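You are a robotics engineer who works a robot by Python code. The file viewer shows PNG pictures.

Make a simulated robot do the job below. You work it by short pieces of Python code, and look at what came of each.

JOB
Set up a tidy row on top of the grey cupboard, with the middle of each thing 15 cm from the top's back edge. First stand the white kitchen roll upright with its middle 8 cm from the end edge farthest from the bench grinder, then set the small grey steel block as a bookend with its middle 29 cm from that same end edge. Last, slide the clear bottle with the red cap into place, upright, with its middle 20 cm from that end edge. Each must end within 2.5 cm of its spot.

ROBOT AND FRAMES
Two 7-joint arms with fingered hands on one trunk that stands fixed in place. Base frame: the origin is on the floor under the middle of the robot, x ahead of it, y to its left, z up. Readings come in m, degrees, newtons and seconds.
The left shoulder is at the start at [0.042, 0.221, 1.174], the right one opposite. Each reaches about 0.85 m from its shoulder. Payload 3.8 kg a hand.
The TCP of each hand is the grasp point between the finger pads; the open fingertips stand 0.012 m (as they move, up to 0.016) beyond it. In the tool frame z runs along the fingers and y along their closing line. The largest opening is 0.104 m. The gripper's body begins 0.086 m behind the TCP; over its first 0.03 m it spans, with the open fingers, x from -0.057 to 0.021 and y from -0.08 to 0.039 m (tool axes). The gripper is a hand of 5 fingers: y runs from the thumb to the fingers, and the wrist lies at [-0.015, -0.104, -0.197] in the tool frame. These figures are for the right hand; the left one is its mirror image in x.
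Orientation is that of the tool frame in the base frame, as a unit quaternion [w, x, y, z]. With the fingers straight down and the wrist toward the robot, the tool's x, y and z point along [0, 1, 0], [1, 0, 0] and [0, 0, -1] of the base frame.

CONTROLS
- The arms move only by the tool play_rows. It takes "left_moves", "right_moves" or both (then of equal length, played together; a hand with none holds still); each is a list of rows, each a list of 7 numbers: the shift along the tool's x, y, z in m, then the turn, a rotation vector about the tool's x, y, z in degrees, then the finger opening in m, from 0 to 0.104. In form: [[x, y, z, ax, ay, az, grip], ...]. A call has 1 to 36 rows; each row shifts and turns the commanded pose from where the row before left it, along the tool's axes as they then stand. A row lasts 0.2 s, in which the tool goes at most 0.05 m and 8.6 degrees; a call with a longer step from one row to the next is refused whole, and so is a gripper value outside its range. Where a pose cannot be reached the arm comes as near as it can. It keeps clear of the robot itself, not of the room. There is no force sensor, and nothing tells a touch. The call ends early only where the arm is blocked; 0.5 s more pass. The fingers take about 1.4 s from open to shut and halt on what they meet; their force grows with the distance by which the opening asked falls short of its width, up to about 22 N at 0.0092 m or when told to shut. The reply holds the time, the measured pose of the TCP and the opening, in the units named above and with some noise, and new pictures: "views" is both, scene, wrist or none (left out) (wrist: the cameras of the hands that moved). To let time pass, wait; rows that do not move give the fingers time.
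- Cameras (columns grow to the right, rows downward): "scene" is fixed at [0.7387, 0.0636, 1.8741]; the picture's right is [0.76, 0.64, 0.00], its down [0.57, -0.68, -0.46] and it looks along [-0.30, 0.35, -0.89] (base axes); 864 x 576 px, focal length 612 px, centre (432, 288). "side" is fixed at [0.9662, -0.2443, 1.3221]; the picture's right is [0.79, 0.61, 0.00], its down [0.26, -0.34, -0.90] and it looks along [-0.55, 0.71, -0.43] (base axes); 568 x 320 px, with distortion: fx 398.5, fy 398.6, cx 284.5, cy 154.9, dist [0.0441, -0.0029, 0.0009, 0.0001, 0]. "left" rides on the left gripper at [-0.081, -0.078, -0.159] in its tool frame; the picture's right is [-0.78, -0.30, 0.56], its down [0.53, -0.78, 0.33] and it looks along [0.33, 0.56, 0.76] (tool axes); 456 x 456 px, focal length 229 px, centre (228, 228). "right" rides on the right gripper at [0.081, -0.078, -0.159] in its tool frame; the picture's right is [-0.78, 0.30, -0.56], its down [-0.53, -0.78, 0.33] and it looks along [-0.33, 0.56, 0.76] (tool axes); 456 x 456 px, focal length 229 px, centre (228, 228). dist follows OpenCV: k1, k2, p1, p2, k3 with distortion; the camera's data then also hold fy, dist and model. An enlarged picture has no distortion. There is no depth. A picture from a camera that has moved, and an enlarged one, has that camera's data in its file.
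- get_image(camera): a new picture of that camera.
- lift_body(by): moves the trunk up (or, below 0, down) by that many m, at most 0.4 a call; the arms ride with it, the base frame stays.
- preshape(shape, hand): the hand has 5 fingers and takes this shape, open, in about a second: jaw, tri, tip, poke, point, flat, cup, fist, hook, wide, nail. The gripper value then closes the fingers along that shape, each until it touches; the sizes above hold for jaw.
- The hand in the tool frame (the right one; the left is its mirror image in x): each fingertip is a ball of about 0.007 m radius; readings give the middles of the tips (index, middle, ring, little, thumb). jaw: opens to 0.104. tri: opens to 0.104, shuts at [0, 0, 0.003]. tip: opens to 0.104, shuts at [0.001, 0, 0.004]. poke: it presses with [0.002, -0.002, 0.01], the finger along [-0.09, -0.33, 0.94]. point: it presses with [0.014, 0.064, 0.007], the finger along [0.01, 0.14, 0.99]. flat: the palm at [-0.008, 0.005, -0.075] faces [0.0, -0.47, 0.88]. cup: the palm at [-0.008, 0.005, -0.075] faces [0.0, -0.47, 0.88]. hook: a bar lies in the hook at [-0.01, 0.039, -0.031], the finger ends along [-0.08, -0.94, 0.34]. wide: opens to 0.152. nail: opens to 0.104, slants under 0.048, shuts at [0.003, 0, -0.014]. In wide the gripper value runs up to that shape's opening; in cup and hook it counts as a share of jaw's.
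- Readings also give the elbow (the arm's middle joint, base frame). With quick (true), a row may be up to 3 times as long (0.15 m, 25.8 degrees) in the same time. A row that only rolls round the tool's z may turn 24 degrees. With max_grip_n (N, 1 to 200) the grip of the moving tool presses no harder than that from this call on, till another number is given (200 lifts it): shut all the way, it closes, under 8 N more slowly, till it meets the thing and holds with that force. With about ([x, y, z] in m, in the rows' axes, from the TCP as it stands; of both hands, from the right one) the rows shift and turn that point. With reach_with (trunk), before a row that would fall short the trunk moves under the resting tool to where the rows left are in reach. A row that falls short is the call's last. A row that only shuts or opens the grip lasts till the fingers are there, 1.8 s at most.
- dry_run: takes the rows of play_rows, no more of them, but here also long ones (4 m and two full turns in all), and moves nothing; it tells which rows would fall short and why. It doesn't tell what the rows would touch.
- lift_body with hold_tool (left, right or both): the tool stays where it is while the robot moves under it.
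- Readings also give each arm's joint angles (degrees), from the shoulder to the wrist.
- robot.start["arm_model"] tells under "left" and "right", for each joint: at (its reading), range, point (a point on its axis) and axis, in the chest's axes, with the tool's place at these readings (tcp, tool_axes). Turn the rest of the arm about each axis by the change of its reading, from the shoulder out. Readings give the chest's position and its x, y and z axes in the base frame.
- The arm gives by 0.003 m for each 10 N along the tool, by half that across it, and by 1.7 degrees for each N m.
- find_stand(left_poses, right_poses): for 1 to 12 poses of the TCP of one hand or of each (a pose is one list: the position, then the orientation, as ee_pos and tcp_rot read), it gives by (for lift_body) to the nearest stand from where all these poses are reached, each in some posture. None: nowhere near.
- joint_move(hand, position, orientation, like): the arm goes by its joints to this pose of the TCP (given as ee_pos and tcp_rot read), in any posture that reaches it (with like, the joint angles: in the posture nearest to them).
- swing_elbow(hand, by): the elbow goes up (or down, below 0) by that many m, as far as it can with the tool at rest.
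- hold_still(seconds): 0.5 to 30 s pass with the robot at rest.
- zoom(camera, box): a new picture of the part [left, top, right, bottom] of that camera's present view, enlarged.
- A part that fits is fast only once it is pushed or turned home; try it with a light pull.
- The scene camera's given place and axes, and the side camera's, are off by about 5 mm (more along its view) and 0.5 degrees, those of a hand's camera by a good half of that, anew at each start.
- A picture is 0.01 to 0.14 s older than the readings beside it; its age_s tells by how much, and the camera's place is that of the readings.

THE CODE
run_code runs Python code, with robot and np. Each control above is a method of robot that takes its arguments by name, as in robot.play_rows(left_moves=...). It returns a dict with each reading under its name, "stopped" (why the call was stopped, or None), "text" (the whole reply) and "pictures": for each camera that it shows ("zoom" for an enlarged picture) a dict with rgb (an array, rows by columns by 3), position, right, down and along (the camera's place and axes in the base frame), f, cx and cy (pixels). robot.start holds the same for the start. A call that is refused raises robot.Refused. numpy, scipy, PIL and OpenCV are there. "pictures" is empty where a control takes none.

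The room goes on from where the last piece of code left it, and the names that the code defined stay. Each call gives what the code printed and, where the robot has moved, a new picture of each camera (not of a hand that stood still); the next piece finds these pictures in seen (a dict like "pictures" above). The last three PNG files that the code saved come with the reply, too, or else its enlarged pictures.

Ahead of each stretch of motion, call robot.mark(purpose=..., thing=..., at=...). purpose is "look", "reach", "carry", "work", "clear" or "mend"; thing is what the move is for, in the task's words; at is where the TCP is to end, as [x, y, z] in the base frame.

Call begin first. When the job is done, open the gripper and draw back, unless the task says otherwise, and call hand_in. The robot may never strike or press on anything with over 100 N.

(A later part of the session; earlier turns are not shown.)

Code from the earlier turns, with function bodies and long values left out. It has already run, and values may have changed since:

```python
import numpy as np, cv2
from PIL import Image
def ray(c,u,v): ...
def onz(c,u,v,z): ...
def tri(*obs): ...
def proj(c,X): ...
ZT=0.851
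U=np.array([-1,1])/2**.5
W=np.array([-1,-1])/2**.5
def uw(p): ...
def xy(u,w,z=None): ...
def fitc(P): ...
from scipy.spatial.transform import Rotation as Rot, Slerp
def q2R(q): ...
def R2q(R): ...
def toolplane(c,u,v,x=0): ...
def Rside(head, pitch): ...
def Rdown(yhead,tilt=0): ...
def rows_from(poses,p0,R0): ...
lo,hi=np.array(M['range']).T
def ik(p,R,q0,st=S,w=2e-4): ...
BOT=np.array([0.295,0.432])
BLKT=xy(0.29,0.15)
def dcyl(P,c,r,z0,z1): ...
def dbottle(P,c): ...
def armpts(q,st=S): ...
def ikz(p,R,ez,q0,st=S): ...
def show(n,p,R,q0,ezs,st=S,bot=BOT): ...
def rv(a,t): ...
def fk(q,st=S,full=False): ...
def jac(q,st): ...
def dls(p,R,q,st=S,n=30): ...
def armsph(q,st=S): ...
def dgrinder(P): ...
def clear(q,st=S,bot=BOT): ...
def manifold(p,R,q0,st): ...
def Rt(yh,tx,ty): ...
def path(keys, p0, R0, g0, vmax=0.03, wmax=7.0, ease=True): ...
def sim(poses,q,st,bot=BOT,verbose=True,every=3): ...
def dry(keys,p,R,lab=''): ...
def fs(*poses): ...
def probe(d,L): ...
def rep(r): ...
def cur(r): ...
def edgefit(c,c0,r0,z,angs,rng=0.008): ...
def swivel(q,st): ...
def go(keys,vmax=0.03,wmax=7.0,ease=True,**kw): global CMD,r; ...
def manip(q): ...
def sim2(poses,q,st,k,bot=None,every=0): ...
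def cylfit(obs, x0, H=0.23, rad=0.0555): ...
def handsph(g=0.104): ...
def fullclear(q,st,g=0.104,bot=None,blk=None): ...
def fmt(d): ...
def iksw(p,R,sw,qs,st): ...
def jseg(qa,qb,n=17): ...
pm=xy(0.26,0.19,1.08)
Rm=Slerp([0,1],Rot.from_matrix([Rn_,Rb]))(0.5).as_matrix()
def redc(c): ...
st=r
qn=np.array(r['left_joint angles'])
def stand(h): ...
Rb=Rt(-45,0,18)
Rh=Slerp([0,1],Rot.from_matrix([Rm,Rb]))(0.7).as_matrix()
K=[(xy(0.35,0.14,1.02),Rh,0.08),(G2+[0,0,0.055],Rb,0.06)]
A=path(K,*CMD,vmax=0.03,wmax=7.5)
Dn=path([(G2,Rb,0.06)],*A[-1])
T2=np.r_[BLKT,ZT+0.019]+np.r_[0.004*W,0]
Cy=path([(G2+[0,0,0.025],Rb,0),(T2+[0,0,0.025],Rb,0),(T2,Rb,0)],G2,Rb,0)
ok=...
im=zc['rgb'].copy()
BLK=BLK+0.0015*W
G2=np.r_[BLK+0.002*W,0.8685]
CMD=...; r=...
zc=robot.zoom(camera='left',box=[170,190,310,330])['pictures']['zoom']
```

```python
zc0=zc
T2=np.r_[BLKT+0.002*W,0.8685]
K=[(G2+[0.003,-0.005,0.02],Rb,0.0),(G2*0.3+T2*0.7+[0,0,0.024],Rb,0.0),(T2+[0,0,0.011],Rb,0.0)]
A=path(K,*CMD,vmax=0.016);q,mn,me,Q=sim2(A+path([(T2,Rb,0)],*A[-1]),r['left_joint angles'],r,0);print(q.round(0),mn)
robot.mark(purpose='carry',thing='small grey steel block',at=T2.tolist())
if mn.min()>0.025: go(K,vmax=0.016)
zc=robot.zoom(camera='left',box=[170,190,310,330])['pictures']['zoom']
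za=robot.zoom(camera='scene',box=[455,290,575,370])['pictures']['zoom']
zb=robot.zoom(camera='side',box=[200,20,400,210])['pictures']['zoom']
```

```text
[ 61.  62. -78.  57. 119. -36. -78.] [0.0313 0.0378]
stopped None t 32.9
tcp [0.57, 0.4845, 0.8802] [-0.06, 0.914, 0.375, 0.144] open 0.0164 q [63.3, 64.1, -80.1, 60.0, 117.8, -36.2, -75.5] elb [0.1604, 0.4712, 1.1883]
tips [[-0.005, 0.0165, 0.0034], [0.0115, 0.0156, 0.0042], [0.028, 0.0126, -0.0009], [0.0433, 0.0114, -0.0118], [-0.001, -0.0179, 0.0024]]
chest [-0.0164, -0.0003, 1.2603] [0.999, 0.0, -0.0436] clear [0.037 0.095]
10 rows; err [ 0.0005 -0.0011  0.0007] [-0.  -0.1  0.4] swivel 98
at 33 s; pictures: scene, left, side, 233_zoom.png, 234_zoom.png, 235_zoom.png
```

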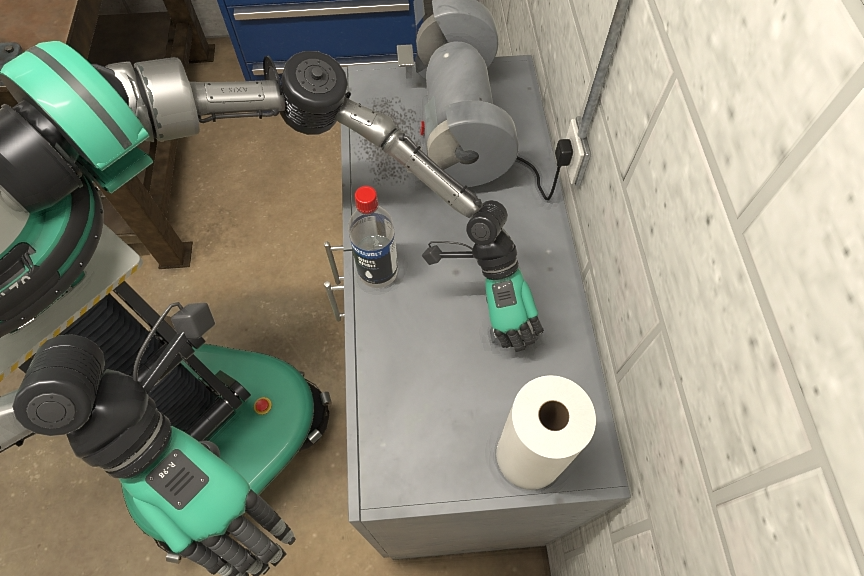

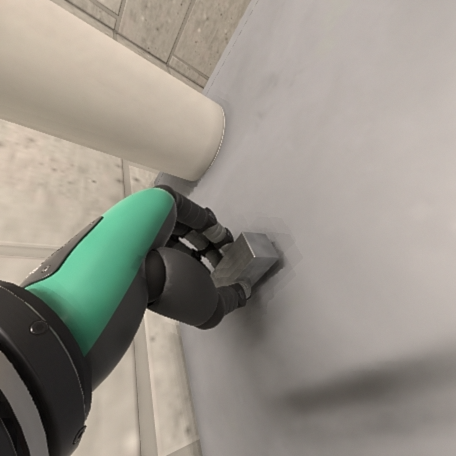

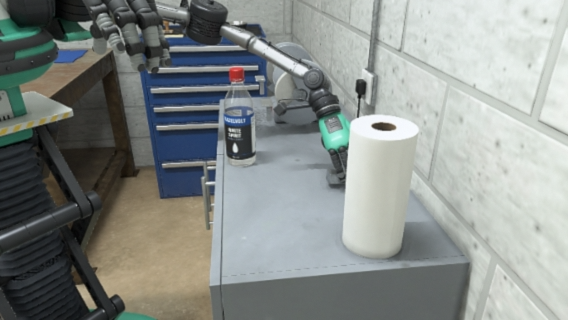

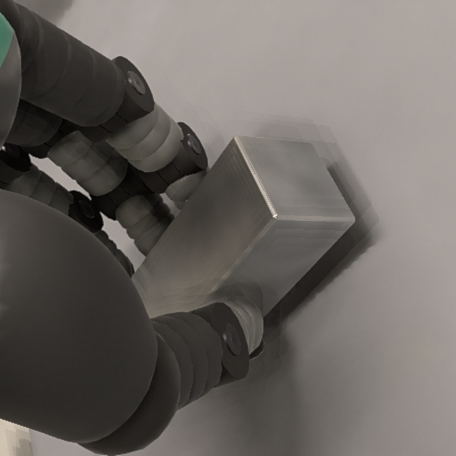

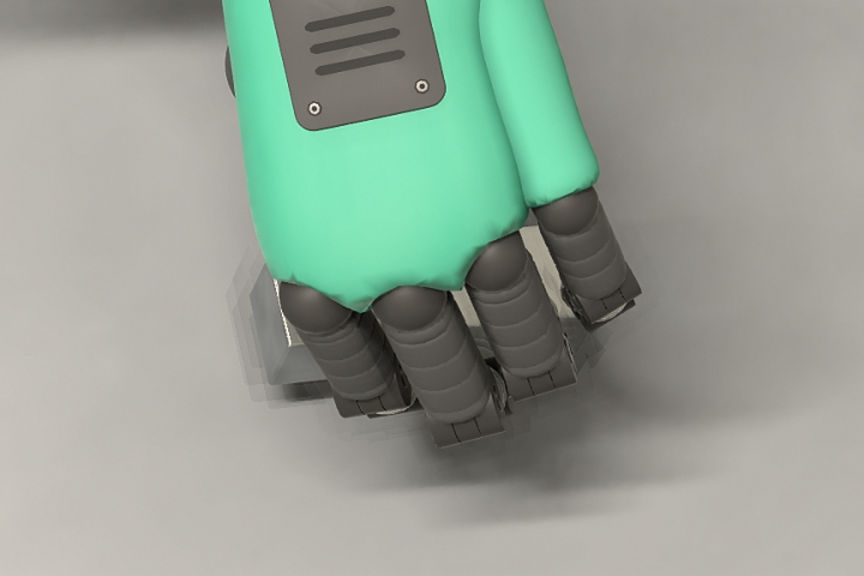

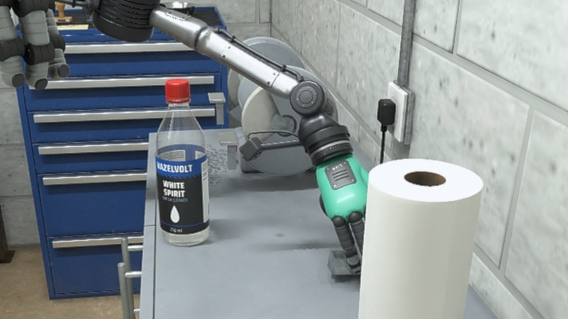

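```python
go([(T2+[0,0,-0.0005],Rb,0.0)],vmax=0.006)
zc=robot.zoom(camera='left',box=[170,190,310,330])['pictures']['zoom']
robot.mark(purpose='clear',thing='small grey steel block',at=(T2+[0,0,0.05]).tolist())
if r['stopped'] is None:
    r=robot.play_rows(left_moves=[[0,0,0,0,0,0,0.055]]);rep(r);CMD=(CMD[0],CMD[1],0.055)
zc=robot.zoom(camera='left',box=[170,190,310,330])['pictures']['zoom']
```

```text
stopped None t 34.2
tcp [0.5698, 0.4852, 0.8719] [-0.061, 0.912, 0.377, 0.151] open 0.017 q [62.0, 63.4, -79.4, 59.2, 118.5, -35.0, -76.9] elb [0.1596, 0.4715, 1.1819]
tips [[-0.0058, 0.0166, 0.0033], [0.0109, 0.0163, 0.0044], [0.0267, 0.0117, -0.0013], [0.0433, 0.0114, -0.0118], [-0.001, -0.0179, 0.0024]]
chest [-0.0184, 0.0001, 1.2598] [0.9991, 0.0, -0.0426] clear [0.034 0.093]
4 rows; err [ 0.0003 -0.0004  0.0039] [-0.2  0.7  0.1] swivel 98
stopped None t 35.7
tcp [0.5704, 0.485, 0.8677] [-0.06, 0.914, 0.375, 0.145] open 0.0541 q [61.8, 62.9, -79.3, 58.2, 118.8, -35.7, -77.3] elb [0.1622, 0.4681, 1.1802]
tips [[-0.0058, 0.0341, 0.0045], [0.0109, 0.0356, 0.0045], [0.0269, 0.0347, -0.0001], [0.0428, 0.0365, -0.0122], [0.0, -0.0363, 0.003]]
chest [-0.0171, 0.0005, 1.2598] [0.9991, 0.0, -0.0432] clear [0.033 0.092]
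at 36 s; pictures: scene, left, side, 239_zoom.png, 241_zoom.png
```

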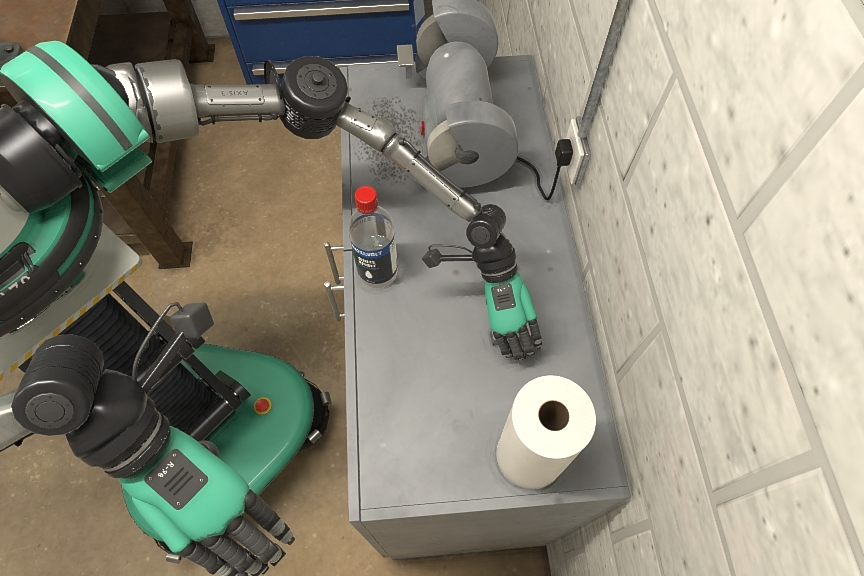

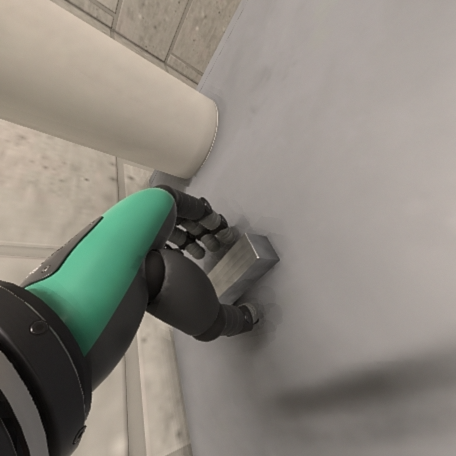

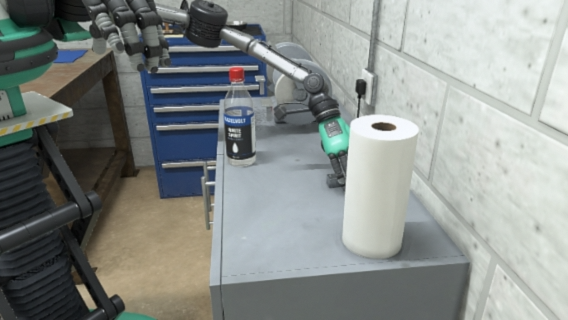

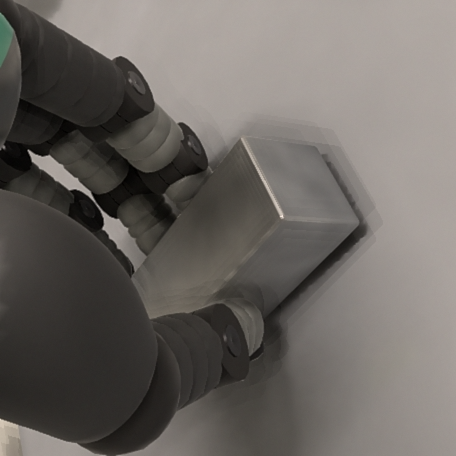

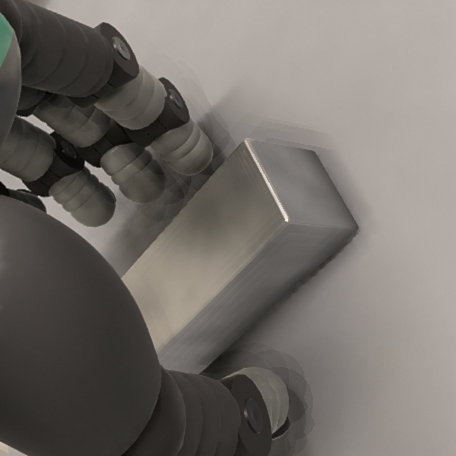

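```python
st=r;qn=np.array(r['left_joint angles'])
def Rflip(head,pitch): return Rside(head,pitch)@np.diag([-1,-1,1.])
print(np.degrees(Rot.from_matrix(Rflip(45,72).T@Rb).magnitude()))
def report(A,q,bots=None,every=3,lab=''):
    q1,mn,me,Q=sim2(A,q,st,0);C=[fullclear(x,st,a[2],None if bots is None else bots[i]) for i,(x,a) in enumerate(zip(Q,A))]
    Qa=np.array(Q);print(lab,len(A),'rows err',round(me,4),fmt({n:min(y[n] for y in C) for n in C[0]}),'limit margin',np.minimum(Qa-lo,hi-Qa).min(0).round(0),'max dq',abs(np.diff(np.r_[[q],Qa],axis=0)).max().round(0))
    if every:
        for i in list(range(0,len(A),every))+[len(A)-1]: print('  ',i,A[i][0].round(3),Q[i].round(0),fk(Q[i],st,True)[2][3].round(2),fmt({k:v for k,v in C[i].items() if k in('botA','botH','gr','tab','roll')}))
    return q1
for hd in (0,15):
    Rq=Rflip(hd,18);f=Rflip(hd,0)[:,2];G3=np.r_[BOT,0.95]
    K=[(T2+[-0.004,0.003,0.06],Rb,0.06),(np.array([0.45,0.50,1.08]),Rflip(32,62),0.08),(np.array([0.32,0.48,1.16]),Rflip(hd+8,42),0.12),(G3-0.05*f+[0,0,0.10],Rflip(hd,24),0.13),(G3-0.035*f+[0,0,0.015],Rq,0.13)]
    A=path(K,*CMD,vmax=0.035,wmax=7.5);q1=report(A,qn,lab=f'flip {hd}')
```

```text
9.763780532941678e-15
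flip 0 21 rows err 0.0204 botA0.041 botH0.025 gr0.070 roll0.102 wall0.108 tab0.024 rh0.344 limit margin [55.  0. 18. 17.  6. 52.  0.] max dq 17.0
   0 [0.569 0.486 0.886] [ 64.  65. -80.  61. 117. -37. -74.] [0.16 0.47 1.19] botA0.041 botH0.053 gr0.096 roll0.102 tab0.024
   3 [0.544 0.493 0.982] [ 73.  77. -80.  76. 111. -44. -66.] [0.11 0.5  1.23] botA0.094 botH0.050 gr0.121 roll0.120 tab0.119
   6 [0.477 0.499 1.056] [ 75.  94. -77.  94. 114. -47. -73.] [0.03 0.51 1.26] botA0.114 botH0.048 gr0.143 roll0.171 tab0.192
   9 [0.401 0.496 1.12 ] [ 81. 112. -77. 108. 127. -52. -93.] [-0.06  0.5   1.28] botA0.133 botH0.083 gr0.128 roll0.238 tab0.256
   12 [0.316 0.479 1.16 ] [  94.  131.  -83.  118.  141.  -62. -122.] [-0.15  0.46  1.26] botA0.168 botH0.050 gr0.113 roll0.334 tab0.297
   15 [0.256 0.441 1.092] [  92.  147. -101.  127.  152.  -59. -158.] [-0.21  0.4   1.25] botA0.143 botH0.046 gr0.096 roll0.389 tab0.219
   18 [0.25  0.432 0.995] [ 108.  147. -123.  118.  144.  -60. -172.] [-0.2   0.4   1.18] botA0.108 botH0.028 gr0.078 roll0.390 tab0.105
   20 [0.26  0.432 0.965] [ 115.  147. -129.  114.  139.  -61. -172.] [-0.18  0.4   1.15] botA0.096 botH0.025 gr0.070 roll0.380 tab0.075
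flip 15 21 rows err 0.0318 botA0.041 botH0.022 gr0.078 roll0.102 wall0.108 tab0.024 rh0.341 limit margin [67.  0. 17.  9.  0. 66.  0.] max dq 35.0
   0 [0.569 0.486 0.886] [ 64.  65. -80.  61. 117. -37. -74.] [0.16 0.47 1.19] botA0.041 botH0.053 gr0.096 roll0.102 tab0.024
   3 [0.544 0.493 0.982] [ 72.  77. -80.  76. 111. -44. -66.] [0.11 0.5  1.23] botA0.094 botH0.050 gr0.121 roll0.120 tab0.119
   6 [0.477 0.499 1.056] [ 75.  94. -77.  94. 115. -48. -74.] [0.03 0.51 1.26] botA0.115 botH0.049 gr0.143 roll0.172 tab0.193
   9 [0.4   0.496 1.12 ] [ 80. 114. -76. 111. 122. -48. -86.] [-0.06  0.5   1.28] botA0.130 botH0.085 gr0.126 roll0.237 tab0.256
   12 [0.313 0.477 1.159] [  93.  138.  -83.  128.  131.  -48. -107.] [-0.17  0.44  1.26] botA0.161 botH0.053 gr0.113 roll0.324 tab0.296
   15 [0.257 0.43  1.092] [  78.  147.  -98.  135.  164.  -38. -162.] [-0.2   0.41  1.31] botA0.122 botH0.039 gr0.100 roll0.354 tab0.224
   18 [0.252 0.42  0.995] [  95.  147. -123.  130.  150.  -36. -172.] [-0.21  0.4   1.23] botA0.095 botH0.028 gr0.087 roll0.360 tab0.130
   20 [0.261 0.423 0.965] [ 103.  147. -130.  127.  144.  -35. -172.] [-0.2  0.4  1.2] botA0.083 botH0.022 gr0.078 roll0.352 tab0.101
at 36 s; pictures: none, as the robot has not moved
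```

```python
def allsol(p,R,seeds):
    out=[]
    for s in seeds:
        m=manifold(p,R,s,st)
        if m and not any(min(abs(np.array(o)-m[len(m)//2]).max(1))<15 for o in out): out.append(m)
    return out
seeds=[[-40,40,40,110,0,40,0],[-40,40,40,110,100,-40,-100],[-40,40,40,110,-80,40,60],[-50,25,35,115,-20,30,140],[-50,25,35,115,150,-30,-40],[-30,0,10,125,-70,-70,160],[110,140,-130,114,139,-61,-170]]
for nm,Rq in [('flip0',Rflip(0,18)),('flip-15',Rflip(-15,18)),('flip20',Rflip(20,18)),('nat-60',Rside(-60,20)),('nat-40',Rside(-40,20)),('nat30',Rside(30,25))]:
    print(nm)
    for m in allsol(np.r_[BOT,0.955],Rq,seeds):
        mg=[np.minimum(x-lo,hi-x).min() for x in m];i=int(np.argmax(mg))
        print('  best',m[i].round(0),'margin',round(mg[i]),'sw',round(swivel(m[i],st)),'ends',m[0].round(0),m[-1].round(0),fmt({k:v for k,v in fullclear(m[i],st,0.1).items() if k in('gr','tab')}))
```

```text
flip0
  best [-32.  12.  54. 111. -71.  82.  20.] margin 33 sw 43 ends [-66.  39.  45. 111. -31.  53.  -5.] [  1.  -5.  74. 111. -98. 115.  23.] gr0.065 tab0.045
  best [ -17.    3.   62.  111.   96.  -97. -157.] margin 15 sw 23 ends [ -48.   24.   48.  111.  125.  -66. -168.] [  -4.   -3.   71.  111.   86. -110. -156.] gr0.065 tab0.045
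flip-15
  best [-34.  27.  49. 101. -60.  89.  12.] margin 26 sw 54 ends [ -9.  11.  62. 101. -84. 113.  20.] [-65.  51.  44. 101. -27.  68. -10.] gr0.024 tab0.045
  best [ -19.   16.   56.  101.  105. -104. -162.] margin 10 sw 31 ends [ -37.   30.   48.  101.  123.  -86. -169.] [ -13.   12.   60.  101.   99. -110. -160.] gr0.024 tab0.045
  best [-63.  49.  44. 101. 151. -69. 172.] margin 0 sw 93 ends [-63.  49.  44. 101. 151. -69. 172.] [-63.  49.  44. 101. 151. -69. 172.] gr0.024 tab0.045
  best [ 138.  147. -134.  101.  127.  -82. -172.] margin 0 sw 65 ends [ 138.  147. -134.  101.  127.  -82. -172.] [ 138.  147. -134.  101.  127.  -82. -172.] gr0.024 tab0.045
flip20
  best [-37.  -1.  52. 125. -80.  63.  26.] margin 19 sw 41 ends [-66.  26.  42. 125. -39.  32.   1.] [  18.  -22.   90.  125. -116.  114.   19.] gr0.093 tab0.070
  best [ -37.   -1.   52.  125.  100.  -63. -154.] margin 18 sw 41 ends [ -62.   22.   42.  125.  132.  -35. -172.] [  19.  -22.   90.  125.   63. -114. -162.] gr0.093 tab0.070
nat-60
  best [-56.  34.  43. 107. -39.  43. 160.] margin 10 sw 81 ends [-65.  41.  41. 107. -23.  38. 148.] [-47.  25.  46. 107. -55.  50. 169.] gr0.022 tab0.062
  best [-33.  14.  52. 107. 107. -65.  -2.] margin 33 sw 46 ends [-62.  39.  42. 107. 152. -39. -28.] [  18.   -7.   88.  107.   61. -114.   -8.] gr0.022 tab0.062
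  best [ 116.  140. -139.  107.  155.  -38.  -31.] margin 7 sw 91 ends [ 112.  136. -139.  107.  164.  -37.  -37.] [ 120.  143. -138.  107.  147.  -41.  -25.] gr0.022 tab0.062
nat-40
  best [-59.  21.  41. 120. -48.  21. 167.] margin 5 sw 77 ends [-66.  28.  39. 120. -22.  16. 145.] [-59.  21.  41. 120. -48.  21. 167.] gr0.048 tab0.062
  best [-38.   0.  51. 120.  96. -46.   6.] margin 23 sw 44 ends [-64.  26.  39. 120. 150. -17. -28.] [  37.  -18.  107.  120.   46. -111.  -15.] gr0.048 tab0.062
nat30
  best [-37.   2.   5. 136. 118.  71. -30.] margin 8 sw 8 ends [-24.  69. -24. 136. 158. 114.  14.] [-33. -23.  13. 136. 111.  51. -41.] gr0.089 tab0.065
  best [ -66.  147.    3.  137. -138.  100.   82.] margin 0 sw 155 ends [ -66.  147.    3.  137. -138.  100.   82.] [ -66.  147.    3.  137. -138.  100.   82.] gr0.089 tab0.066
  best [-35. -15.  10. 136. -67. -58. 142.] margin 8 sw -9 ends [-38.  35.  -4. 136. -47. -96. 167.] [-33. -23.  13. 136. -69. -51. 139.] gr0.089 tab0.065
  best [ -27.   66.  -21.  136.  -24. -113. -168.] margin 2 sw 76 ends [ -21.   71.  -28.  136.  -20. -115. -164.] [ -27.   66.  -21.  136.  -24. -113. -168.] gr0.089 tab0.065
at 36 s; pictures: none, as the robot has not moved
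```

```python
def slidekeys(h0,h1,pt,zg,dep=0.008):
    out=[];pts=[(uw(BOT),h0),((0.33,0.335),h0),((0.235,0.265),(h0+h1)/2),((0.205,0.2),h1),((0.20,0.15),h1)]
    for (u_,w_),hd in pts:
        out.append((xy(u_,w_,zg)+dep*Rside(hd,0)[:,2],Rside(hd,pt),0.0))
    return out
for h0,h1,pt,sw in [(-45,-30,20,45),(-45,-30,20,30),(-45,-15,20,45),(-45,-45,20,45)]:
    SK=slidekeys(h0,h1,pt,0.955);G3,Rq,_=SK[0];f=Rside(h0,0)[:,2]
    qg=iksw(G3,Rq,sw,[-38,0,51,120,96,-46,6],st);print('=====',h0,h1,pt,sw,qg.round(0))
    up=path([(G3-0.04*f+[0,0,0.02],Rq,0.125),(G3-0.05*f+[0,0,0.1],Rside(h0-5,28),0.125),(G3-0.03*f+[0.02,0.02,0.2],Rside(h0-15,45),0.125)],G3,Rq,0.125)
    report(up,qg,every=3,lab='up')
    A=path(SK[1:],*SK[0],vmax=0.02);A=[(a,b,0.08) for a,b,c in A]
    q1=report(A,qg,bots=[a[0][:2]-0.008*a[1][:2,2] for a in A],every=5,lab='slide')
```

```text
===== -45 -30 20 45 [-37.   3.  50. 118.  98. -50.   4.]
up 10 rows err 0.0 botA0.089 botH0.018 gr0.023 roll0.337 wall0.267 tab0.066 rh0.380 limit margin [ 15.  27.  65.  17.  60.  46. 141.] max dq 7.0
   0 [0.29  0.437 0.959] [-38.   4.  53. 117. 100. -51.   4.] [-0.15  0.26  1.02] botA0.089 botH0.018 gr0.037 roll0.342 tab0.066
   3 [0.266 0.46  1.026] [-44.  11.  63. 123. 103. -56.  13.] [-0.17  0.3   1.05] botA0.122 botH0.030 gr0.041 roll0.369 tab0.135
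   6 [0.276 0.465 1.107] [-49.  26.  75. 127. 103. -63.  25.] [-0.17  0.38  1.1 ] botA0.145 botH0.052 gr0.063 roll0.356 tab0.224
   9 [0.299 0.468 1.155] [-51.  41.  82. 124. 102. -69.  31.] [-0.14  0.43  1.13] botA0.164 botH0.061 gr0.103 roll0.337 tab0.278
   9 [0.299 0.468 1.155] [-51.  41.  82. 124. 102. -69.  31.] [-0.14  0.43  1.13] botA0.164 botH0.061 gr0.103 roll0.337 tab0.278
slide 21 rows err 0.0002 botA0.077 botH-0.004 gr0.054 roll0.041 wall0.094 tab0.062 rh0.309 limit margin [ 30.  25.  98.  25.  67.  66. 128.] max dq 5.0
   0 [0.31  0.421 0.955] [-36.   4.  49. 118.  97. -49.   6.] [-0.14  0.26  1.02] botA0.077 botH-0.004 gr0.054 roll0.324 tab0.062
   5 [0.397 0.384 0.955] [-27.   9.  37. 117.  80. -40.  19.] [-0.1   0.28  1.  ] botA0.077 botH-0.004 gr0.085 roll0.230 tab0.062
   10 [0.489 0.365 0.955] [-12.  10.  27. 110.  58. -36.  34.] [-0.02  0.28  0.98] botA0.077 botH-0.004 gr0.126 roll0.138 tab0.062
   15 [0.581 0.376 0.955] [  6.   2.  25.  97.  34. -33.  44.] [0.07 0.25 0.97] botA0.077 botH-0.004 gr0.191 roll0.067 tab0.062
   20 [0.641 0.419 0.955] [ 19.   9.  24.  80.  36. -29.  42.] [0.13 0.28 0.99] botA0.077 botH-0.004 gr0.190 roll0.041 tab0.062
   20 [0.641 0.419 0.955] [ 19.   9.  24.  80.  36. -29.  42.] [0.13 0.28 0.99] botA0.077 botH-0.004 gr0.190 roll0.041 tab0.062
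===== -45 -30 20 30 [-25.  -5.  58. 118.  88. -63.   5.]
up 10 rows err 0.0002 botA0.089 botH0.018 gr0.023 roll0.337 wall0.267 tab0.066 rh0.380 limit margin [ 33.  19.  71.  17.  71.  33. 139.] max dq 8.0
   0 [0.29  0.437 0.959] [-25.  -4.  60. 117.  90. -65.   5.] [-0.1   0.22  0.99] botA0.089 botH0.018 gr0.037 roll0.342 tab0.066
   3 [0.266 0.46  1.026] [-30.   4.  68. 123.  93. -70.  15.] [-0.12  0.27  1.01] botA0.122 botH0.030 gr0.041 roll0.369 tab0.135
   6 [0.276 0.465 1.107] [-32.  22.  74. 127.  93. -77.  27.] [-0.12  0.36  1.04] botA0.145 botH0.052 gr0.063 roll0.356 tab0.224
   9 [0.299 0.468 1.155] [-33.  38.  76. 124.  93. -82.  33.] [-0.09  0.42  1.08] botA0.164 botH0.061 gr0.103 roll0.337 tab0.255
   9 [0.299 0.468 1.155] [-33.  38.  76. 124.  93. -82.  33.] [-0.09  0.42  1.08] botA0.164 botH0.061 gr0.103 roll0.337 tab0.255
slide 21 rows err 0.0001 botA0.077 botH-0.004 gr0.054 roll0.041 wall0.094 tab0.062 rh0.309 limit margin [ 42.  16.  90.  25.  78.  53. 142.] max dq 5.0
   0 [0.31  0.421 0.955] [-24.  -6.  57. 118.  86. -62.   6.] [-0.09  0.22  0.99] botA0.077 botH-0.004 gr0.054 roll0.324 tab0.062
   5 [0.397 0.384 0.955] [-16.  -4.  45. 117.  72. -55.  14.] [-0.05  0.22  0.97] botA0.077 botH-0.004 gr0.085 roll0.230 tab0.062
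   10 [0.489 0.365 0.955] [ -4.  -4.  37. 110.  55. -48.  22.] [0.02 0.22 0.96] botA0.077 botH-0.004 gr0.126 roll0.138 tab0.062
   15 [0.581 0.376 0.955] [ 12.  -7.  34.  97.  35. -39.  30.] [0.09 0.2  0.97] botA0.077 botH-0.004 gr0.191 roll0.067 tab0.062
   20 [0.641 0.419 0.955] [ 24.   1.  35.  80.  36. -35.  28.] [0.15 0.24 0.99] botA0.077 botH-0.004 gr0.201 roll0.041 tab0.062
   20 [0.641 0.419 0.955] [ 24.   1.  35.  80.  36. -35.  28.] [0.15 0.24 0.99] botA0.077 botH-0.004 gr0.201 roll0.041 tab0.062
===== -45 -15 20 45 [-37.   3.  50. 118.  98. -50.   4.]
up 10 rows err 0.0 botA0.089 botH0.018 gr0.023 roll0.337 wall0.267 tab0.066 rh0.380 limit margin [ 15.  27.  65.  17.  60.  46. 141.] max dq 7.0
   0 [0.29  0.437 0.959] [-38.   4.  53. 117. 100. -51.   4.] [-0.15  0.26  1.02] botA0.089 botH0.018 gr0.037 roll0.342 tab0.066
   3 [0.266 0.46  1.026] [-44.  11.  63. 123. 103. -56.  13.] [-0.17  0.3   1.05] botA0.122 botH0.030 gr0.041 roll0.369 tab0.135
   6 [0.276 0.465 1.107] [-49.  26.  75. 127. 103. -63.  25.] [-0.17  0.38  1.1 ] botA0.145 botH0.052 gr0.063 roll0.356 tab0.224
   9 [0.299 0.468 1.155] [-51.  41.  82. 124. 102. -69.  31.] [-0.14  0.43  1.13] botA0.164 botH0.061 gr0.103 roll0.337 tab0.278
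   9 [0.299 0.468 1.155] [-51.  41.  82. 124. 102. -69.  31.] [-0.14  0.43  1.13] botA0.164 botH0.061 gr0.103 roll0.337 tab0.278
slide 21 rows err 0.0001 botA0.077 botH-0.004 gr0.054 roll0.028 wall0.095 tab0.062 rh0.275 limit margin [ 30.   7.  98.  25.  67.  66. 120.] max dq 9.0
   0 [0.31  0.421 0.955] [-36.   4.  49. 118.  97. -49.   6.] [-0.14  0.26  1.02] botA0.077 botH-0.004 gr0.054 roll0.324 tab0.062
   5 [0.397 0.384 0.955] [-27.   9.  37. 117.  80. -40.  19.] [-0.1   0.28  1.  ] botA0.077 botH-0.004 gr0.085 roll0.230 tab0.062
   10 [0.49  0.366 0.955] [-12.   6.  27. 112.  51. -35.  38.] [-0.02  0.27  0.97] botA0.077 botH-0.004 gr0.137 roll0.140 tab0.062
   15 [0.582 0.378 0.955] [ 11. -15.  32. 101.   9. -29.  50.] [0.09 0.16 0.98] botA0.077 botH-0.004 gr0.233 roll0.079 tab0.062
   20 [0.642 0.421 0.955] [ 25.  -9.  36.  84.   5. -25.  52.] [0.15 0.19 1.  ] botA0.077 botH-0.004 gr0.245 roll0.028 tab0.062
   20 [0.642 0.421 0.955] [ 25.  -9.  36.  84.   5. -25.  52.] [0.15 0.19 1.  ] botA0.077 botH-0.004 gr0.245 roll0.028 tab0.062
===== -45 -45 20 45 [-37.   3.  50. 118.  98. -50.   4.]
up 10 rows err 0.0 botA0.089 botH0.018 gr0.023 roll0.337 wall0.267 tab0.066 rh0.380 limit margin [ 15.  27.  65.  17.  60.  46. 141.] max dq 7.0
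   0 [0.29  0.437 0.959] [-38.   4.  53. 117. 100. -51.   4.] [-0.15  0.26  1.02] botA0.089 botH0.018 gr0.037 roll0.342 tab0.066
   3 [0.266 0.46  1.026] [-44.  11.  63. 123. 103. -56.  13.] [-0.17  0.3   1.05] botA0.122 botH0.030 gr0.041 roll0.369 tab0.135
   6 [0.276 0.465 1.107] [-49.  26.  75. 127. 103. -63.  25.] [-0.17  0.38  1.1 ] botA0.145 botH0.052 gr0.063 roll0.356 tab0.224
   9 [0.299 0.468 1.155] [-51.  41.  82. 124. 102. -69.  31.] [-0.14  0.43  1.13] botA0.164 botH0.061 gr0.103 roll0.337 tab0.278
   9 [0.299 0.468 1.155] [-51.  41.  82. 124. 102. -69.  31.] [-0.14  0.43  1.13] botA0.164 botH0.061 gr0.103 roll0.337 tab0.278
slide 20 rows err 0.0002 botA0.077 botH-0.004 gr0.055 roll0.045 wall0.089 tab0.062 rh0.336 limit margin [ 30.  27.  98.  25.  67.  66. 140.] max dq 6.0
   0 [0.31  0.421 0.955] [-36.   4.  49. 118.  97. -49.   6.] [-0.14  0.26  1.02] botA0.077 botH-0.004 gr0.055 roll0.323 tab0.062
   5 [0.402 0.383 0.955] [-27.   9.  36. 117.  79. -40.  20.] [-0.1   0.29  1.  ] botA0.077 botH-0.004 gr0.086 roll0.225 tab0.062
   10 [0.499 0.363 0.955] [-10.  13.  26. 107.  63. -37.  30.] [-0.01  0.3   0.98] botA0.077 botH-0.004 gr0.122 roll0.126 tab0.062
   15 [0.594 0.382 0.955] [  9.  18.  20.  86.  62. -36.  28.] [0.08 0.32 0.99] botA0.077 botH-0.004 gr0.147 roll0.050 tab0.062
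   19 [0.64  0.418 0.955] [ 21.  22.  18.  69.  69. -36.  19.] [0.13 0.34 1.01] botA0.077 botH-0.004 gr0.141 roll0.053 tab0.062
at 36 s; pictures: none, as the robot has not moved
```

```python
H0=-42;PT0=20;Rq=Rside(H0,PT0);f=Rside(H0,0)[:,2];G3=np.r_[BOT,0.955]+0.008*f
for zup in (0.93,0.98):
  pu=np.r_[T2[:2]+[-0.01,0.005],zup];Au=path([(pu,Rb,0.125)],*CMD);qu=sim2(Au,qn,st,0)[0]
  for pa,Ra in [(G3-0.03*f+[0.02,0.02,0.2],Rside(H0-15,45)),(G3-0.045*f+[0,0,0.17],Rside(H0-5,32))]:
    for sw in (35,55,75):
        qa_=iksw(pa,Ra,sw,[-45,40,78,124,100,-72,31],st);c,l,P=jseg(qu,qa_)
        print(zup,pa.round(2),round(swivel(qa_,st)),qa_.round(0),fmt(c),round(l,2))
    print(P[::2].round(2).tolist())
print('rows only, other routes')
for K in ([(T2+[-0.004,0.003,0.06],Rb,0.06),(np.array([0.48,0.47,1.06]),Rdown(0),0.08),(np.array([0.37,0.46,1.16]),Rside(-70,70),0.12),(G3-0.03*f+[0.01,0.01,0.19],Rside(H0-10,45),0.125),(G3-0.05*f+[0,0,0.1],Rside(H0-5,28),0.125),(G3-0.04*f+[0,0,0.02],Rq,0.125)],
          [(T2+[-0.004,0.003,0.06],Rb,0.06),(np.array([0.52,0.44,1.08]),Rdown(15),0.08),(np.array([0.42,0.42,1.19]),Rside(-60,55),0.12),(G3-0.03*f+[0.01,0.01,0.19],Rside(H0-10,35),0.125),(G3-0.05*f+[0,0,0.1],Rside(H0-5,25),0.125),(G3-0.04*f+[0,0,0.02],Rq,0.125)]):
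    A=path(K,*CMD,vmax=0.035,wmax=7.5);report(A,qn)
```

```text
0.93 [0.3  0.47 1.16] 31 [-20.  34.  73. 127.  84. -91.  35.] botA0.011 botH0.042 gr0.100 roll-0.000 wall0.112 tab0.081 rh0.169 0.64
0.93 [0.3  0.47 1.16] 54 [-46.  39.  80. 127.  97. -71.  35.] botA-0.009 botH0.016 gr0.100 roll0.007 wall0.112 tab0.079 rh0.221 0.59
0.93 [0.3  0.47 1.16] 69 [-64.  40.  86. 127. 105. -59.  32.] botA-0.021 botH-0.009 gr0.080 roll0.012 wall0.112 tab0.069 rh0.255 0.58
[[0.56, 0.49, 0.93], [0.56, 0.38, 0.93], [0.54, 0.31, 0.95], [0.52, 0.28, 0.98], [0.49, 0.3, 1.01], [0.46, 0.34, 1.05], [0.41, 0.39, 1.08], [0.35, 0.44, 1.11], [0.3, 0.47, 1.16]]
0.93 [0.27 0.46 1.12] 34 [-28.  15.  77. 134.  88. -78.  35.] botA-0.020 botH0.030 gr0.069 roll-0.001 wall0.112 tab0.081 rh0.115 0.77
0.93 [0.27 0.46 1.12] 59 [-53.  20.  77. 134. 102. -57.  33.] botA-0.037 botH-0.030 gr0.069 roll0.003 wall0.112 tab0.069 rh0.175 0.72
0.93 [0.27 0.46 1.12] 67 [-61.  22.  78. 134. 107. -50.  31.] botA-0.046 botH-0.037 gr0.069 roll0.005 wall0.112 tab0.062 rh0.196 0.71
[[0.56, 0.49, 0.93], [0.56, 0.35, 0.93], [0.55, 0.25, 0.95], [0.52, 0.21, 0.98], [0.5, 0.22, 1.02], [0.46, 0.27, 1.05], [0.4, 0.35, 1.07], [0.34, 0.41, 1.09], [0.27, 0.46, 1.13]]
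0.98 [0.3  0.47 1.16] 31 [-20.  34.  73. 127.  84. -91.  35.] botA0.030 botH0.046 gr0.100 roll0.002 wall0.112 tab0.131 rh0.157 0.61
0.98 [0.3  0.47 1.16] 54 [-46.  39.  80. 127.  97. -71.  35.] botA0.013 botH0.024 gr0.100 roll0.007 wall0.112 tab0.129 rh0.201 0.57
0.98 [0.3  0.47 1.16] 69 [-64.  40.  86. 127. 105. -59.  32.] botA-0.003 botH-0.001 gr0.091 roll0.010 wall0.112 tab0.118 rh0.230 0.56
[[0.56, 0.49, 0.98], [0.56, 0.39, 0.98], [0.55, 0.31, 0.99], [0.52, 0.28, 1.01], [0.49, 0.29, 1.04], [0.46, 0.33, 1.06], [0.41, 0.38, 1.09], [0.35, 0.43, 1.12], [0.3, 0.47, 1.16]]
0.98 [0.27 0.46 1.12] 34 [-28.  15.  77. 134.  88. -78.  35.] botA-0.004 botH0.034 gr0.069 roll-0.001 wall0.112 tab0.131 rh0.098 0.74
0.98 [0.27 0.46 1.12] 59 [-53.  20.  77. 134. 102. -57.  33.] botA-0.030 botH-0.018 gr0.069 roll0.002 wall0.112 tab0.118 rh0.150 0.7
0.98 [0.27 0.46 1.12] 67 [-61.  22.  78. 134. 107. -50.  31.] botA-0.038 botH-0.036 gr0.069 roll0.003 wall0.112 tab0.109 rh0.168 0.69
[[0.56, 0.49, 0.98], [0.57, 0.35, 0.97], [0.55, 0.25, 0.99], [0.52, 0.21, 1.02], [0.49, 0.21, 1.05], [0.46, 0.27, 1.07], [0.41, 0.34, 1.08], [0.34, 0.41, 1.09], [0.27, 0.46, 1.13]]
rows only, other routes
 24 rows err 0.0119 botA0.041 botH0.025 gr0.023 roll0.102 wall0.108 tab0.024 rh0.260 limit margin [65.  0. 14. 11.  0. 53. 98.] max dq 54.0
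   0 [0.569 0.487 0.887] [ 64.  65. -80.  61. 117. -37. -74.] [0.16 0.47 1.19] botA0.041 botH0.053 gr0.096 roll0.102 tab0.024
   3 [0.548 0.485 0.979] [ 75.  76. -83.  78. 103. -41. -46.] [0.12 0.5  1.23] botA0.088 botH0.064 gr0.128 roll0.112 tab0.118
   6 [0.514 0.476 1.022] [ 80.  85. -83.  92.  87. -46.  -8.] [0.08 0.51 1.25] botA0.109 botH0.093 gr0.158 roll0.132 tab0.160
   9 [0.46  0.468 1.084] [ 85.  95. -79. 105.  84. -57.  18.] [0.03 0.51 1.26] botA0.121 botH0.082 gr0.195 roll0.175 tab0.221
   12 [0.386 0.461 1.156] [ 91. 111. -75. 117.  95. -62.  30.] [-0.06  0.5   1.27] botA0.161 botH0.049 gr0.183 roll0.247 tab0.289
   15 [0.317 0.457 1.155] [ 96. 133. -82. 129. 104. -51.  36.] [-0.16  0.45  1.25] botA0.156 botH0.052 gr0.124 roll0.317 tab0.283
   18 [0.273 0.458 1.111] [ 71. 147. -93. 131. 164. -23. -14.] [-0.19  0.41  1.34] botA0.141 botH0.050 gr0.066 roll0.357 tab0.225
   21 [0.266 0.457 1.007] [  98.  147. -126.  122.  164.  -23.  -30.] [-0.21  0.4   1.22] botA0.114 botH0.030 gr0.040 roll0.368 tab0.114
   23 [0.271 0.453 0.975] [ 105.  147. -133.  118.  164.  -23.  -33.] [-0.2   0.4   1.19] botA0.107 botH0.025 gr0.023 roll0.363 tab0.080
 27 rows err 0.0119 botA0.041 botH0.025 gr0.023 roll0.100 wall0.108 tab0.024 rh0.205 limit margin [65.  0. 14. 14.  0. 49. 98.] max dq 42.0
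   0 [0.569 0.487 0.887] [ 64.  65. -80.  61. 117. -37. -74.] [0.16 0.47 1.19] botA0.041 botH0.052 gr0.095 roll0.103 tab0.024
   3 [0.558 0.482 0.978] [ 75.  75. -83.  78. 101. -40. -46.] [0.12 0.5  1.23] botA0.084 botH0.071 gr0.130 roll0.103 tab0.117
   6 [0.547 0.466 1.017] [ 81.  79. -85.  90.  79. -44.  -2.] [0.11 0.5  1.24] botA0.098 botH0.113 gr0.160 roll0.100 tab0.154
   9 [0.532 0.448 1.054] [ 85.  80. -83.  97.  67. -57.  30.] [0.1  0.5  1.25] botA0.119 botH0.141 gr0.182 roll0.107 tab0.192
   12 [0.492 0.43  1.13 ] [ 90.  88. -78. 106.  76. -66.  45.] [0.06 0.51 1.26] botA0.162 botH0.125 gr0.218 roll0.145 tab0.263
   15 [0.434 0.42  1.187] [ 94. 106. -76. 117.  92. -57.  52.] [-0.03  0.51  1.26] botA0.170 botH0.107 gr0.223 roll0.213 tab0.314
   18 [0.34  0.44  1.173] [100. 133. -86. 129. 108. -45.  42.] [-0.15  0.46  1.24] botA0.148 botH0.069 gr0.144 roll0.300 tab0.295
   21 [0.272 0.459 1.108] [  80.  147. -100.  129.  164.  -26.  -15.] [-0.2   0.41  1.3 ] botA0.142 botH0.051 gr0.063 roll0.359 tab0.219
   24 [0.266 0.457 1.007] [  99.  147. -126.  121.  164.  -24.  -30.] [-0.21  0.4   1.21] botA0.115 botH0.030 gr0.040 roll0.368 tab0.113
   26 [0.271 0.453 0.975] [ 105.  147. -133.  118.  164.  -23.  -33.] [-0.2   0.4   1.19] botA0.107 botH0.025 gr0.023 roll0.363 tab0.080
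at 36 s; pictures: none, as the robot has not moved
```

```python
pM=np.array([0.48,0.48,1.10]);RM=Rdown(0)
K1=[(T2+[-0.004,0.003,0.06],Rb,0.06),(pM,RM,0.1)]
A1=path(K1,*CMD,vmax=0.035,wmax=7.5);qM=report(A1,qn,every=0,lab='leg1');print(qM.round(0),swivel(qM,st),fk(qM,st,True)[2][3])
K2=[(np.array([0.38,0.475,1.155]),Rside(-72,68),0.12),(G3-0.03*f+[0.01,0.01,0.19],Rside(H0-10,42),0.125),(G3-0.045*f+[0,0,0.1],Rside(H0-3,26),0.125),(G3-0.035*f+[0,0,0.025],Rq,0.125)]
A2=path(K2,pM,RM,0.1,vmax=0.035,wmax=7.5)
for sw in (70,60,50,40):
    q=iksw(pM,RM,sw,qM,st);print('sw',round(swivel(q,st)),q.round(0),fk(q,st,True)[2][3],np.round(clear(q,st),3))
    q=report(A2,q,every=4 if sw==50 else 0,lab='  leg2');print('    end',q.round(0),round(swivel(q,st)),fk(q,st,True)[2][3])
```

```text
leg1 11 rows err 0.0001 botA0.041 botH0.051 gr0.095 roll0.103 wall0.108 tab0.024 rh0.265 limit margin [84. 56. 66. 45. 47. 56. 98.] max dq 12.0
[ 86.  91. -78.  99.  85. -59.  10.] 86.35631784659016 [0.0487 0.5138 1.2619]
sw 85 [ 154.   91. -145.   99.   84.  -60.   10.] [0.0493 0.5137 1.2571] [0.148 0.2  ]
  leg2 15 rows err 0.0109 botA0.103 botH0.023 gr0.030 roll0.175 wall0.148 tab0.085 rh0.266 limit margin [  9.   0.   5.  11.   0.  25. 135.] max dq 54.0
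    end [ 105.  147. -133.  120.  164.  -21.  -33.] 96 [-0.2005  0.3988  1.1882]
sw 85 [ 154.   91. -145.   99.   84.  -60.   10.] [0.0493 0.5137 1.2571] [0.148 0.2  ]
  leg2 15 rows err 0.0109 botA0.103 botH0.023 gr0.030 roll0.175 wall0.148 tab0.085 rh0.266 limit margin [  9.   0.   5.  11.   0.  25. 135.] max dq 54.0
    end [ 105.  147. -133.  120.  164.  -21.  -33.] 96 [-0.2005  0.3988  1.1882]
sw 85 [ 154.   91. -145.   99.   84.  -60.   10.] [0.0493 0.5137 1.2571] [0.148 0.2  ]
  leg2 15 rows err 0.0109 botA0.103 botH0.023 gr0.030 roll0.175 wall0.148 tab0.085 rh0.266 limit margin [  9.   0.   5.  11.   0.  25. 135.] max dq 54.0
   0 [0.465 0.48  1.111] [ 157.   96. -142.  101.   83.  -66.   12.] [0.04 0.51 1.24] botA0.150 botH0.095 gr0.195 roll0.175 tab0.249
   4 [0.363 0.473 1.155] [ 160.  125. -120.  117.   80.  -88.   28.] [-0.02  0.48  1.12] botA0.159 botH0.048 gr0.150 roll0.274 tab0.234
   8 [0.286 0.457 1.143] [101. 147. -92. 133. 113. -43.  31.] [-0.2   0.41  1.23] botA0.154 botH0.058 gr0.092 roll0.351 tab0.262
   12 [0.269 0.454 1.012] [  98.  147. -125.  123.  164.  -21.  -29.] [-0.21  0.4   1.22] botA0.109 botH0.026 gr0.044 roll0.364 tab0.118
   14 [0.275 0.45  0.98 ] [ 105.  147. -133.  120.  164.  -21.  -33.] [-0.2   0.4   1.19] botA0.103 botH0.023 gr0.030 roll0.358 tab0.085
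    end [ 105.  147. -133.  120.  164.  -21.  -33.] 96 [-0.2005  0.3988  1.1882]
sw 85 [ 154.   91. -145.   99.   84.  -60.   10.] [0.0493 0.5137 1.2571] [0.148 0.2  ]
  leg2 15 rows err 0.0109 botA0.103 botH0.023 gr0.030 roll0.175 wall0.148 tab0.085 rh0.266 limit margin [  9.   0.   5.  11.   0.  25. 135.] max dq 54.0
    end [ 105.  147. -133.  120.  164.  -21.  -33.] 96 [-0.2005  0.3988  1.1882]
at 36 s; pictures: none, as the robot has not moved
```

```python
for pM,RM in [(np.array([0.54,0.47,1.12]),Rdown(10)),(np.array([0.53,0.47,1.15]),Rdown(20)),(np.array([0.55,0.50,1.14]),Rdown(15))]:
    K1=[(T2+[-0.004,0.003,0.06],Rb,0.06),(pM,RM,0.1)]
    A1=path(K1,*CMD,vmax=0.035,wmax=7.5);qM=report(A1,qn,every=0,lab='leg1');print(pM,qM.round(0),swivel(qM,st),fk(qM,st,True)[2][3])
    K2=[(np.array([0.39,0.475,1.165]),Rside(-66,66),0.12),(G3-0.03*f+[0.01,0.01,0.19],Rside(H0-10,42),0.125),(G3-0.045*f+[0,0,0.1],Rside(H0-3,26),0.125),(G3-0.035*f+[0,0,0.025],Rq,0.125)]
    A2=path(K2,pM,RM,0.1,vmax=0.035,wmax=7.5)
    for sw in (62,50,38):
        q=iksw(pM,RM,sw,qM,st);print('  sw',round(swivel(q,st)),q.round(0),fk(q,st,True)[2][3],np.round(clear(q,st),3))
        q=report(A2,q,every=0,lab='    leg2');print('      end',q.round(0),round(swivel(q,st)),fk(q,st,True)[2][3])
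```

```text
leg1 13 rows err 0.0001 botA0.041 botH0.051 gr0.095 roll0.102 wall0.103 tab0.023 rh0.230 limit margin [79. 68. 66. 55. 47. 50. 97.] max dq 12.0
[0.54 0.47 1.12] [ 91.  78. -79.  89.  76. -65.  23.] 83.25359711028689 [0.1117 0.5011 1.2621]
  sw 63 [ 50.  68. -25.  89.  62. -78.  18.] [0.1289 0.488  1.1966] [0.11  0.162]
    leg2 15 rows err 0.0109 botA0.103 botH0.023 gr0.030 roll0.137 wall0.114 tab0.085 rh0.232 limit margin [ 65.   0.  14.  12.   0.  38. 139.] max dq 30.0
      end [ 105.  147. -133.  120.  164.  -21.  -33.] 96 [-0.2005  0.3988  1.1882]
  sw 49 [ 43.  59. -10.  89.  53. -86.  13.] [0.1463 0.468  1.158 ] [0.074 0.144]
    leg2 15 rows err 0.0002 botA0.087 botH0.027 gr0.030 roll0.137 wall0.114 tab0.087 rh0.232 limit margin [ 61.  10.  68.  11.  88.  11. 138.] max dq 16.0
      end [ -3. -13.  79. 120.  76. -87.   6.] 4 [-0.0001  0.1834  0.9683]
  sw 41 [ 42.  53.  -4.  89.  47. -90.  10.] [0.1582 0.4525 1.1386] [0.053 0.139]
    leg2 15 rows err 0.0001 botA0.063 botH0.027 gr0.030 roll0.137 wall0.114 tab0.087 rh0.232 limit margin [ 68.   9.  63.  11.  92.   5. 140.] max dq 12.0
      end [  3. -14.  83. 120.  72. -92.   4.] -3 [0.0308 0.1788 0.9681]
leg1 14 rows err 0.0001 botA0.041 botH0.051 gr0.095 roll0.103 wall0.106 tab0.024 rh0.212 limit margin [76. 67. 66. 51. 47. 42. 98.] max dq 13.0
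[0.53 0.47 1.15] [ 94.  78. -77.  93.  70. -73.  35.] 80.97530409456984 [0.1117 0.501  1.2671]
  sw 60 [ 53.  67. -24.  93.  56. -86.  29.] [0.1347 0.4863 1.1999] [0.117 0.164]
    leg2 15 rows err 0.0109 botA0.103 botH0.023 gr0.030 roll0.160 wall0.123 tab0.085 rh0.218 limit margin [ 65.   0.  14.  12.   0.  31. 137.] max dq 40.0
      end [ 105.  147. -133.  120.  164.  -21.  -33.] 96 [-0.2005  0.3988  1.1882]
  sw 46 [ 46.  57.  -9.  93.  46. -93.  23.] [0.1554 0.4645 1.1613] [0.078 0.144]
    leg2 15 rows err 0.0001 botA0.090 botH0.027 gr0.030 roll0.160 wall0.123 tab0.087 rh0.218 limit margin [ 64.   9.  66.  11.  90.   8. 139.] max dq 16.0
      end [ -0. -14.  81. 120.  74. -89.   5.] 1 [0.0129 0.1812 0.9678]
  sw 39 [ 45.  51.  -3.  93.  40. -97.  19.] [0.1686 0.4483 1.1427] [0.056 0.14 ]
    leg2 15 rows err 0.0001 botA0.064 botH0.027 gr0.030 roll0.160 wall0.123 tab0.087 rh0.218 limit margin [ 72.   9.  61.  11.  94.   2. 142.] max dq 12.0
      end [  6. -14.  86. 120.  70. -95.   3.] -7 [0.0452 0.1775 0.9691]
leg1 14 rows err 0.0001 botA0.041 botH0.051 gr0.095 roll0.103 wall0.077 tab0.023 rh0.249 limit margin [76. 69. 66. 59. 47. 47. 98.] max dq 11.0
[0.55 0.5  1.14] [ 94.  75. -79.  83.  75. -68.  23.] 81.05328319815722 [0.1238 0.4968 1.2665]
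  sw 63 [ 60.  68. -33.  83.  62. -79.  19.] [0.1404 0.4863 1.2126] [0.123 0.169]
    leg2 16 rows err 0.0109 botA0.103 botH0.023 gr0.030 roll0.158 wall0.089 tab0.085 rh0.249 limit margin [ 65.   0.  14.  12.   0.  37. 139.] max dq 36.0
      end [ 105.  147. -133.  120.  164.  -21.  -33.] 96 [-0.2005  0.3988  1.1882]
  sw 50 [ 52.  60. -16.  83.  52. -85.  14.] [0.1565 0.4705 1.1798] [0.089 0.15 ]
    leg2 16 rows err 0.0001 botA0.103 botH0.027 gr0.030 roll0.158 wall0.089 tab0.087 rh0.249 limit margin [ 59.  10.  69.  11.  87.  13. 137.] max dq 20.0
      end [ -5. -13.  78. 120.  77. -85.   6.] 6 [-0.0094  0.1853  0.9689]
  sw 35 [ 48.  49.  -3.  83.  40. -92.   8.] [0.1804 0.4423 1.1467] [0.048 0.142]
    leg2 16 rows err 0.0 botA0.056 botH0.027 gr0.030 roll0.158 wall0.089 tab0.087 rh0.249 limit margin [ 74.   9.  60.  11.  95.   0. 142.] max dq 10.0
      end [  8. -14.  87. 120.  68. -96.   3.] -8 [0.0533 0.1769 0.9699]
at 36 s; pictures: none, as the robot has not moved
```

```python
pM,RM=np.array([0.54,0.475,1.12]),Rdown(10)
robot.mark(purpose='clear',thing='small grey steel block',at=pM.tolist())
go([(T2+[-0.004,0.003,0.06],Rb,0.06),(pM,RM,0.11)],vmax=0.035,wmax=7.5)
qq=np.array(r['left_joint angles'])
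robot.mark(purpose='reach',thing='clear bottle with the red cap',at=G3.tolist())
if r['stopped'] is None and qq[1]<82:
    print([(round(swivel(x,r)),round(fk(x,r,True)[2][3][2],3),round(float(clear(x,r)[0]),3)) for x in manifold(pM,RM,qq,r) if 20<swivel(x,r)<90])
    r=robot.swing_elbow(hand='left',by=-0.095);rep(r);print(swivel(r['left_joint angles'],r))
za=robot.zoom(camera='scene',box=[455,290,575,370])['pictures']['zoom']
```

```text
stopped None t 38.8
tcp [0.5397, 0.4745, 1.1196] [0.001, 0.645, 0.764, 0.001] open 0.1105 q [87.6, 78.1, -75.0, 88.8, 75.4, -65.4, 22.0] elb [0.1126, 0.4989, 1.2584]
tips [[-0.0064, 0.0611, 0.0019], [0.0113, 0.0622, 0.0024], [0.0282, 0.0628, -0.0012], [0.043, 0.0597, -0.0212], [0.0005, -0.0632, 0.0002]]
chest [-0.0182, 0.0001, 1.2602] [0.9991, 0.0, -0.0427] clear [0.16  0.197]
13 rows; err [-0.0003 -0.0005 -0.0004] [-0.2 -0.   0.3] swivel 82
[(89, np.float64(1.281), 0.173), (87, np.float64(1.274), 0.17), (84, np.float64(1.266), 0.165), (82, np.float64(1.259), 0.16), (80, np.float64(1.251), 0.154), (77, np.float64(1.242), 0.147), (74, np.float64(1.232), 0.14), (70, np.float64(1.22), 0.13), (66, np.float64(1.206), 0.118), (60, np.float64(1.189), 0.104), (53, np.float64(1.17), 0.086), (45, np.float64(1.15), 0.065), (37, np.float64(1.132), 0.045), (29, np.float64(1.116), 0.025), (20, np.float64(1.105), 0.01)]
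stopped None t 40.6
tcp [0.5392, 0.474, 1.1215] [0.002, 0.642, 0.766, 0.0] open 0.1105 q [43.7, 61.1, -12.6, 88.7, 55.2, -83.4, 13.7] elb [0.1388, 0.4723, 1.1703]
tips [[-0.0064, 0.0611, 0.0019], [0.0113, 0.0622, 0.0024], [0.0282, 0.0628, -0.0012], [0.043, 0.0597, -0.0212], [0.0005, -0.0632, 0.0002]]
chest [-0.0182, 0.0, 1.2598] [0.9991, 0.0001, -0.0428] clear [0.084 0.149]
52.37112355417432
at 41 s; pictures: scene, left, side, 246_zoom.png
```

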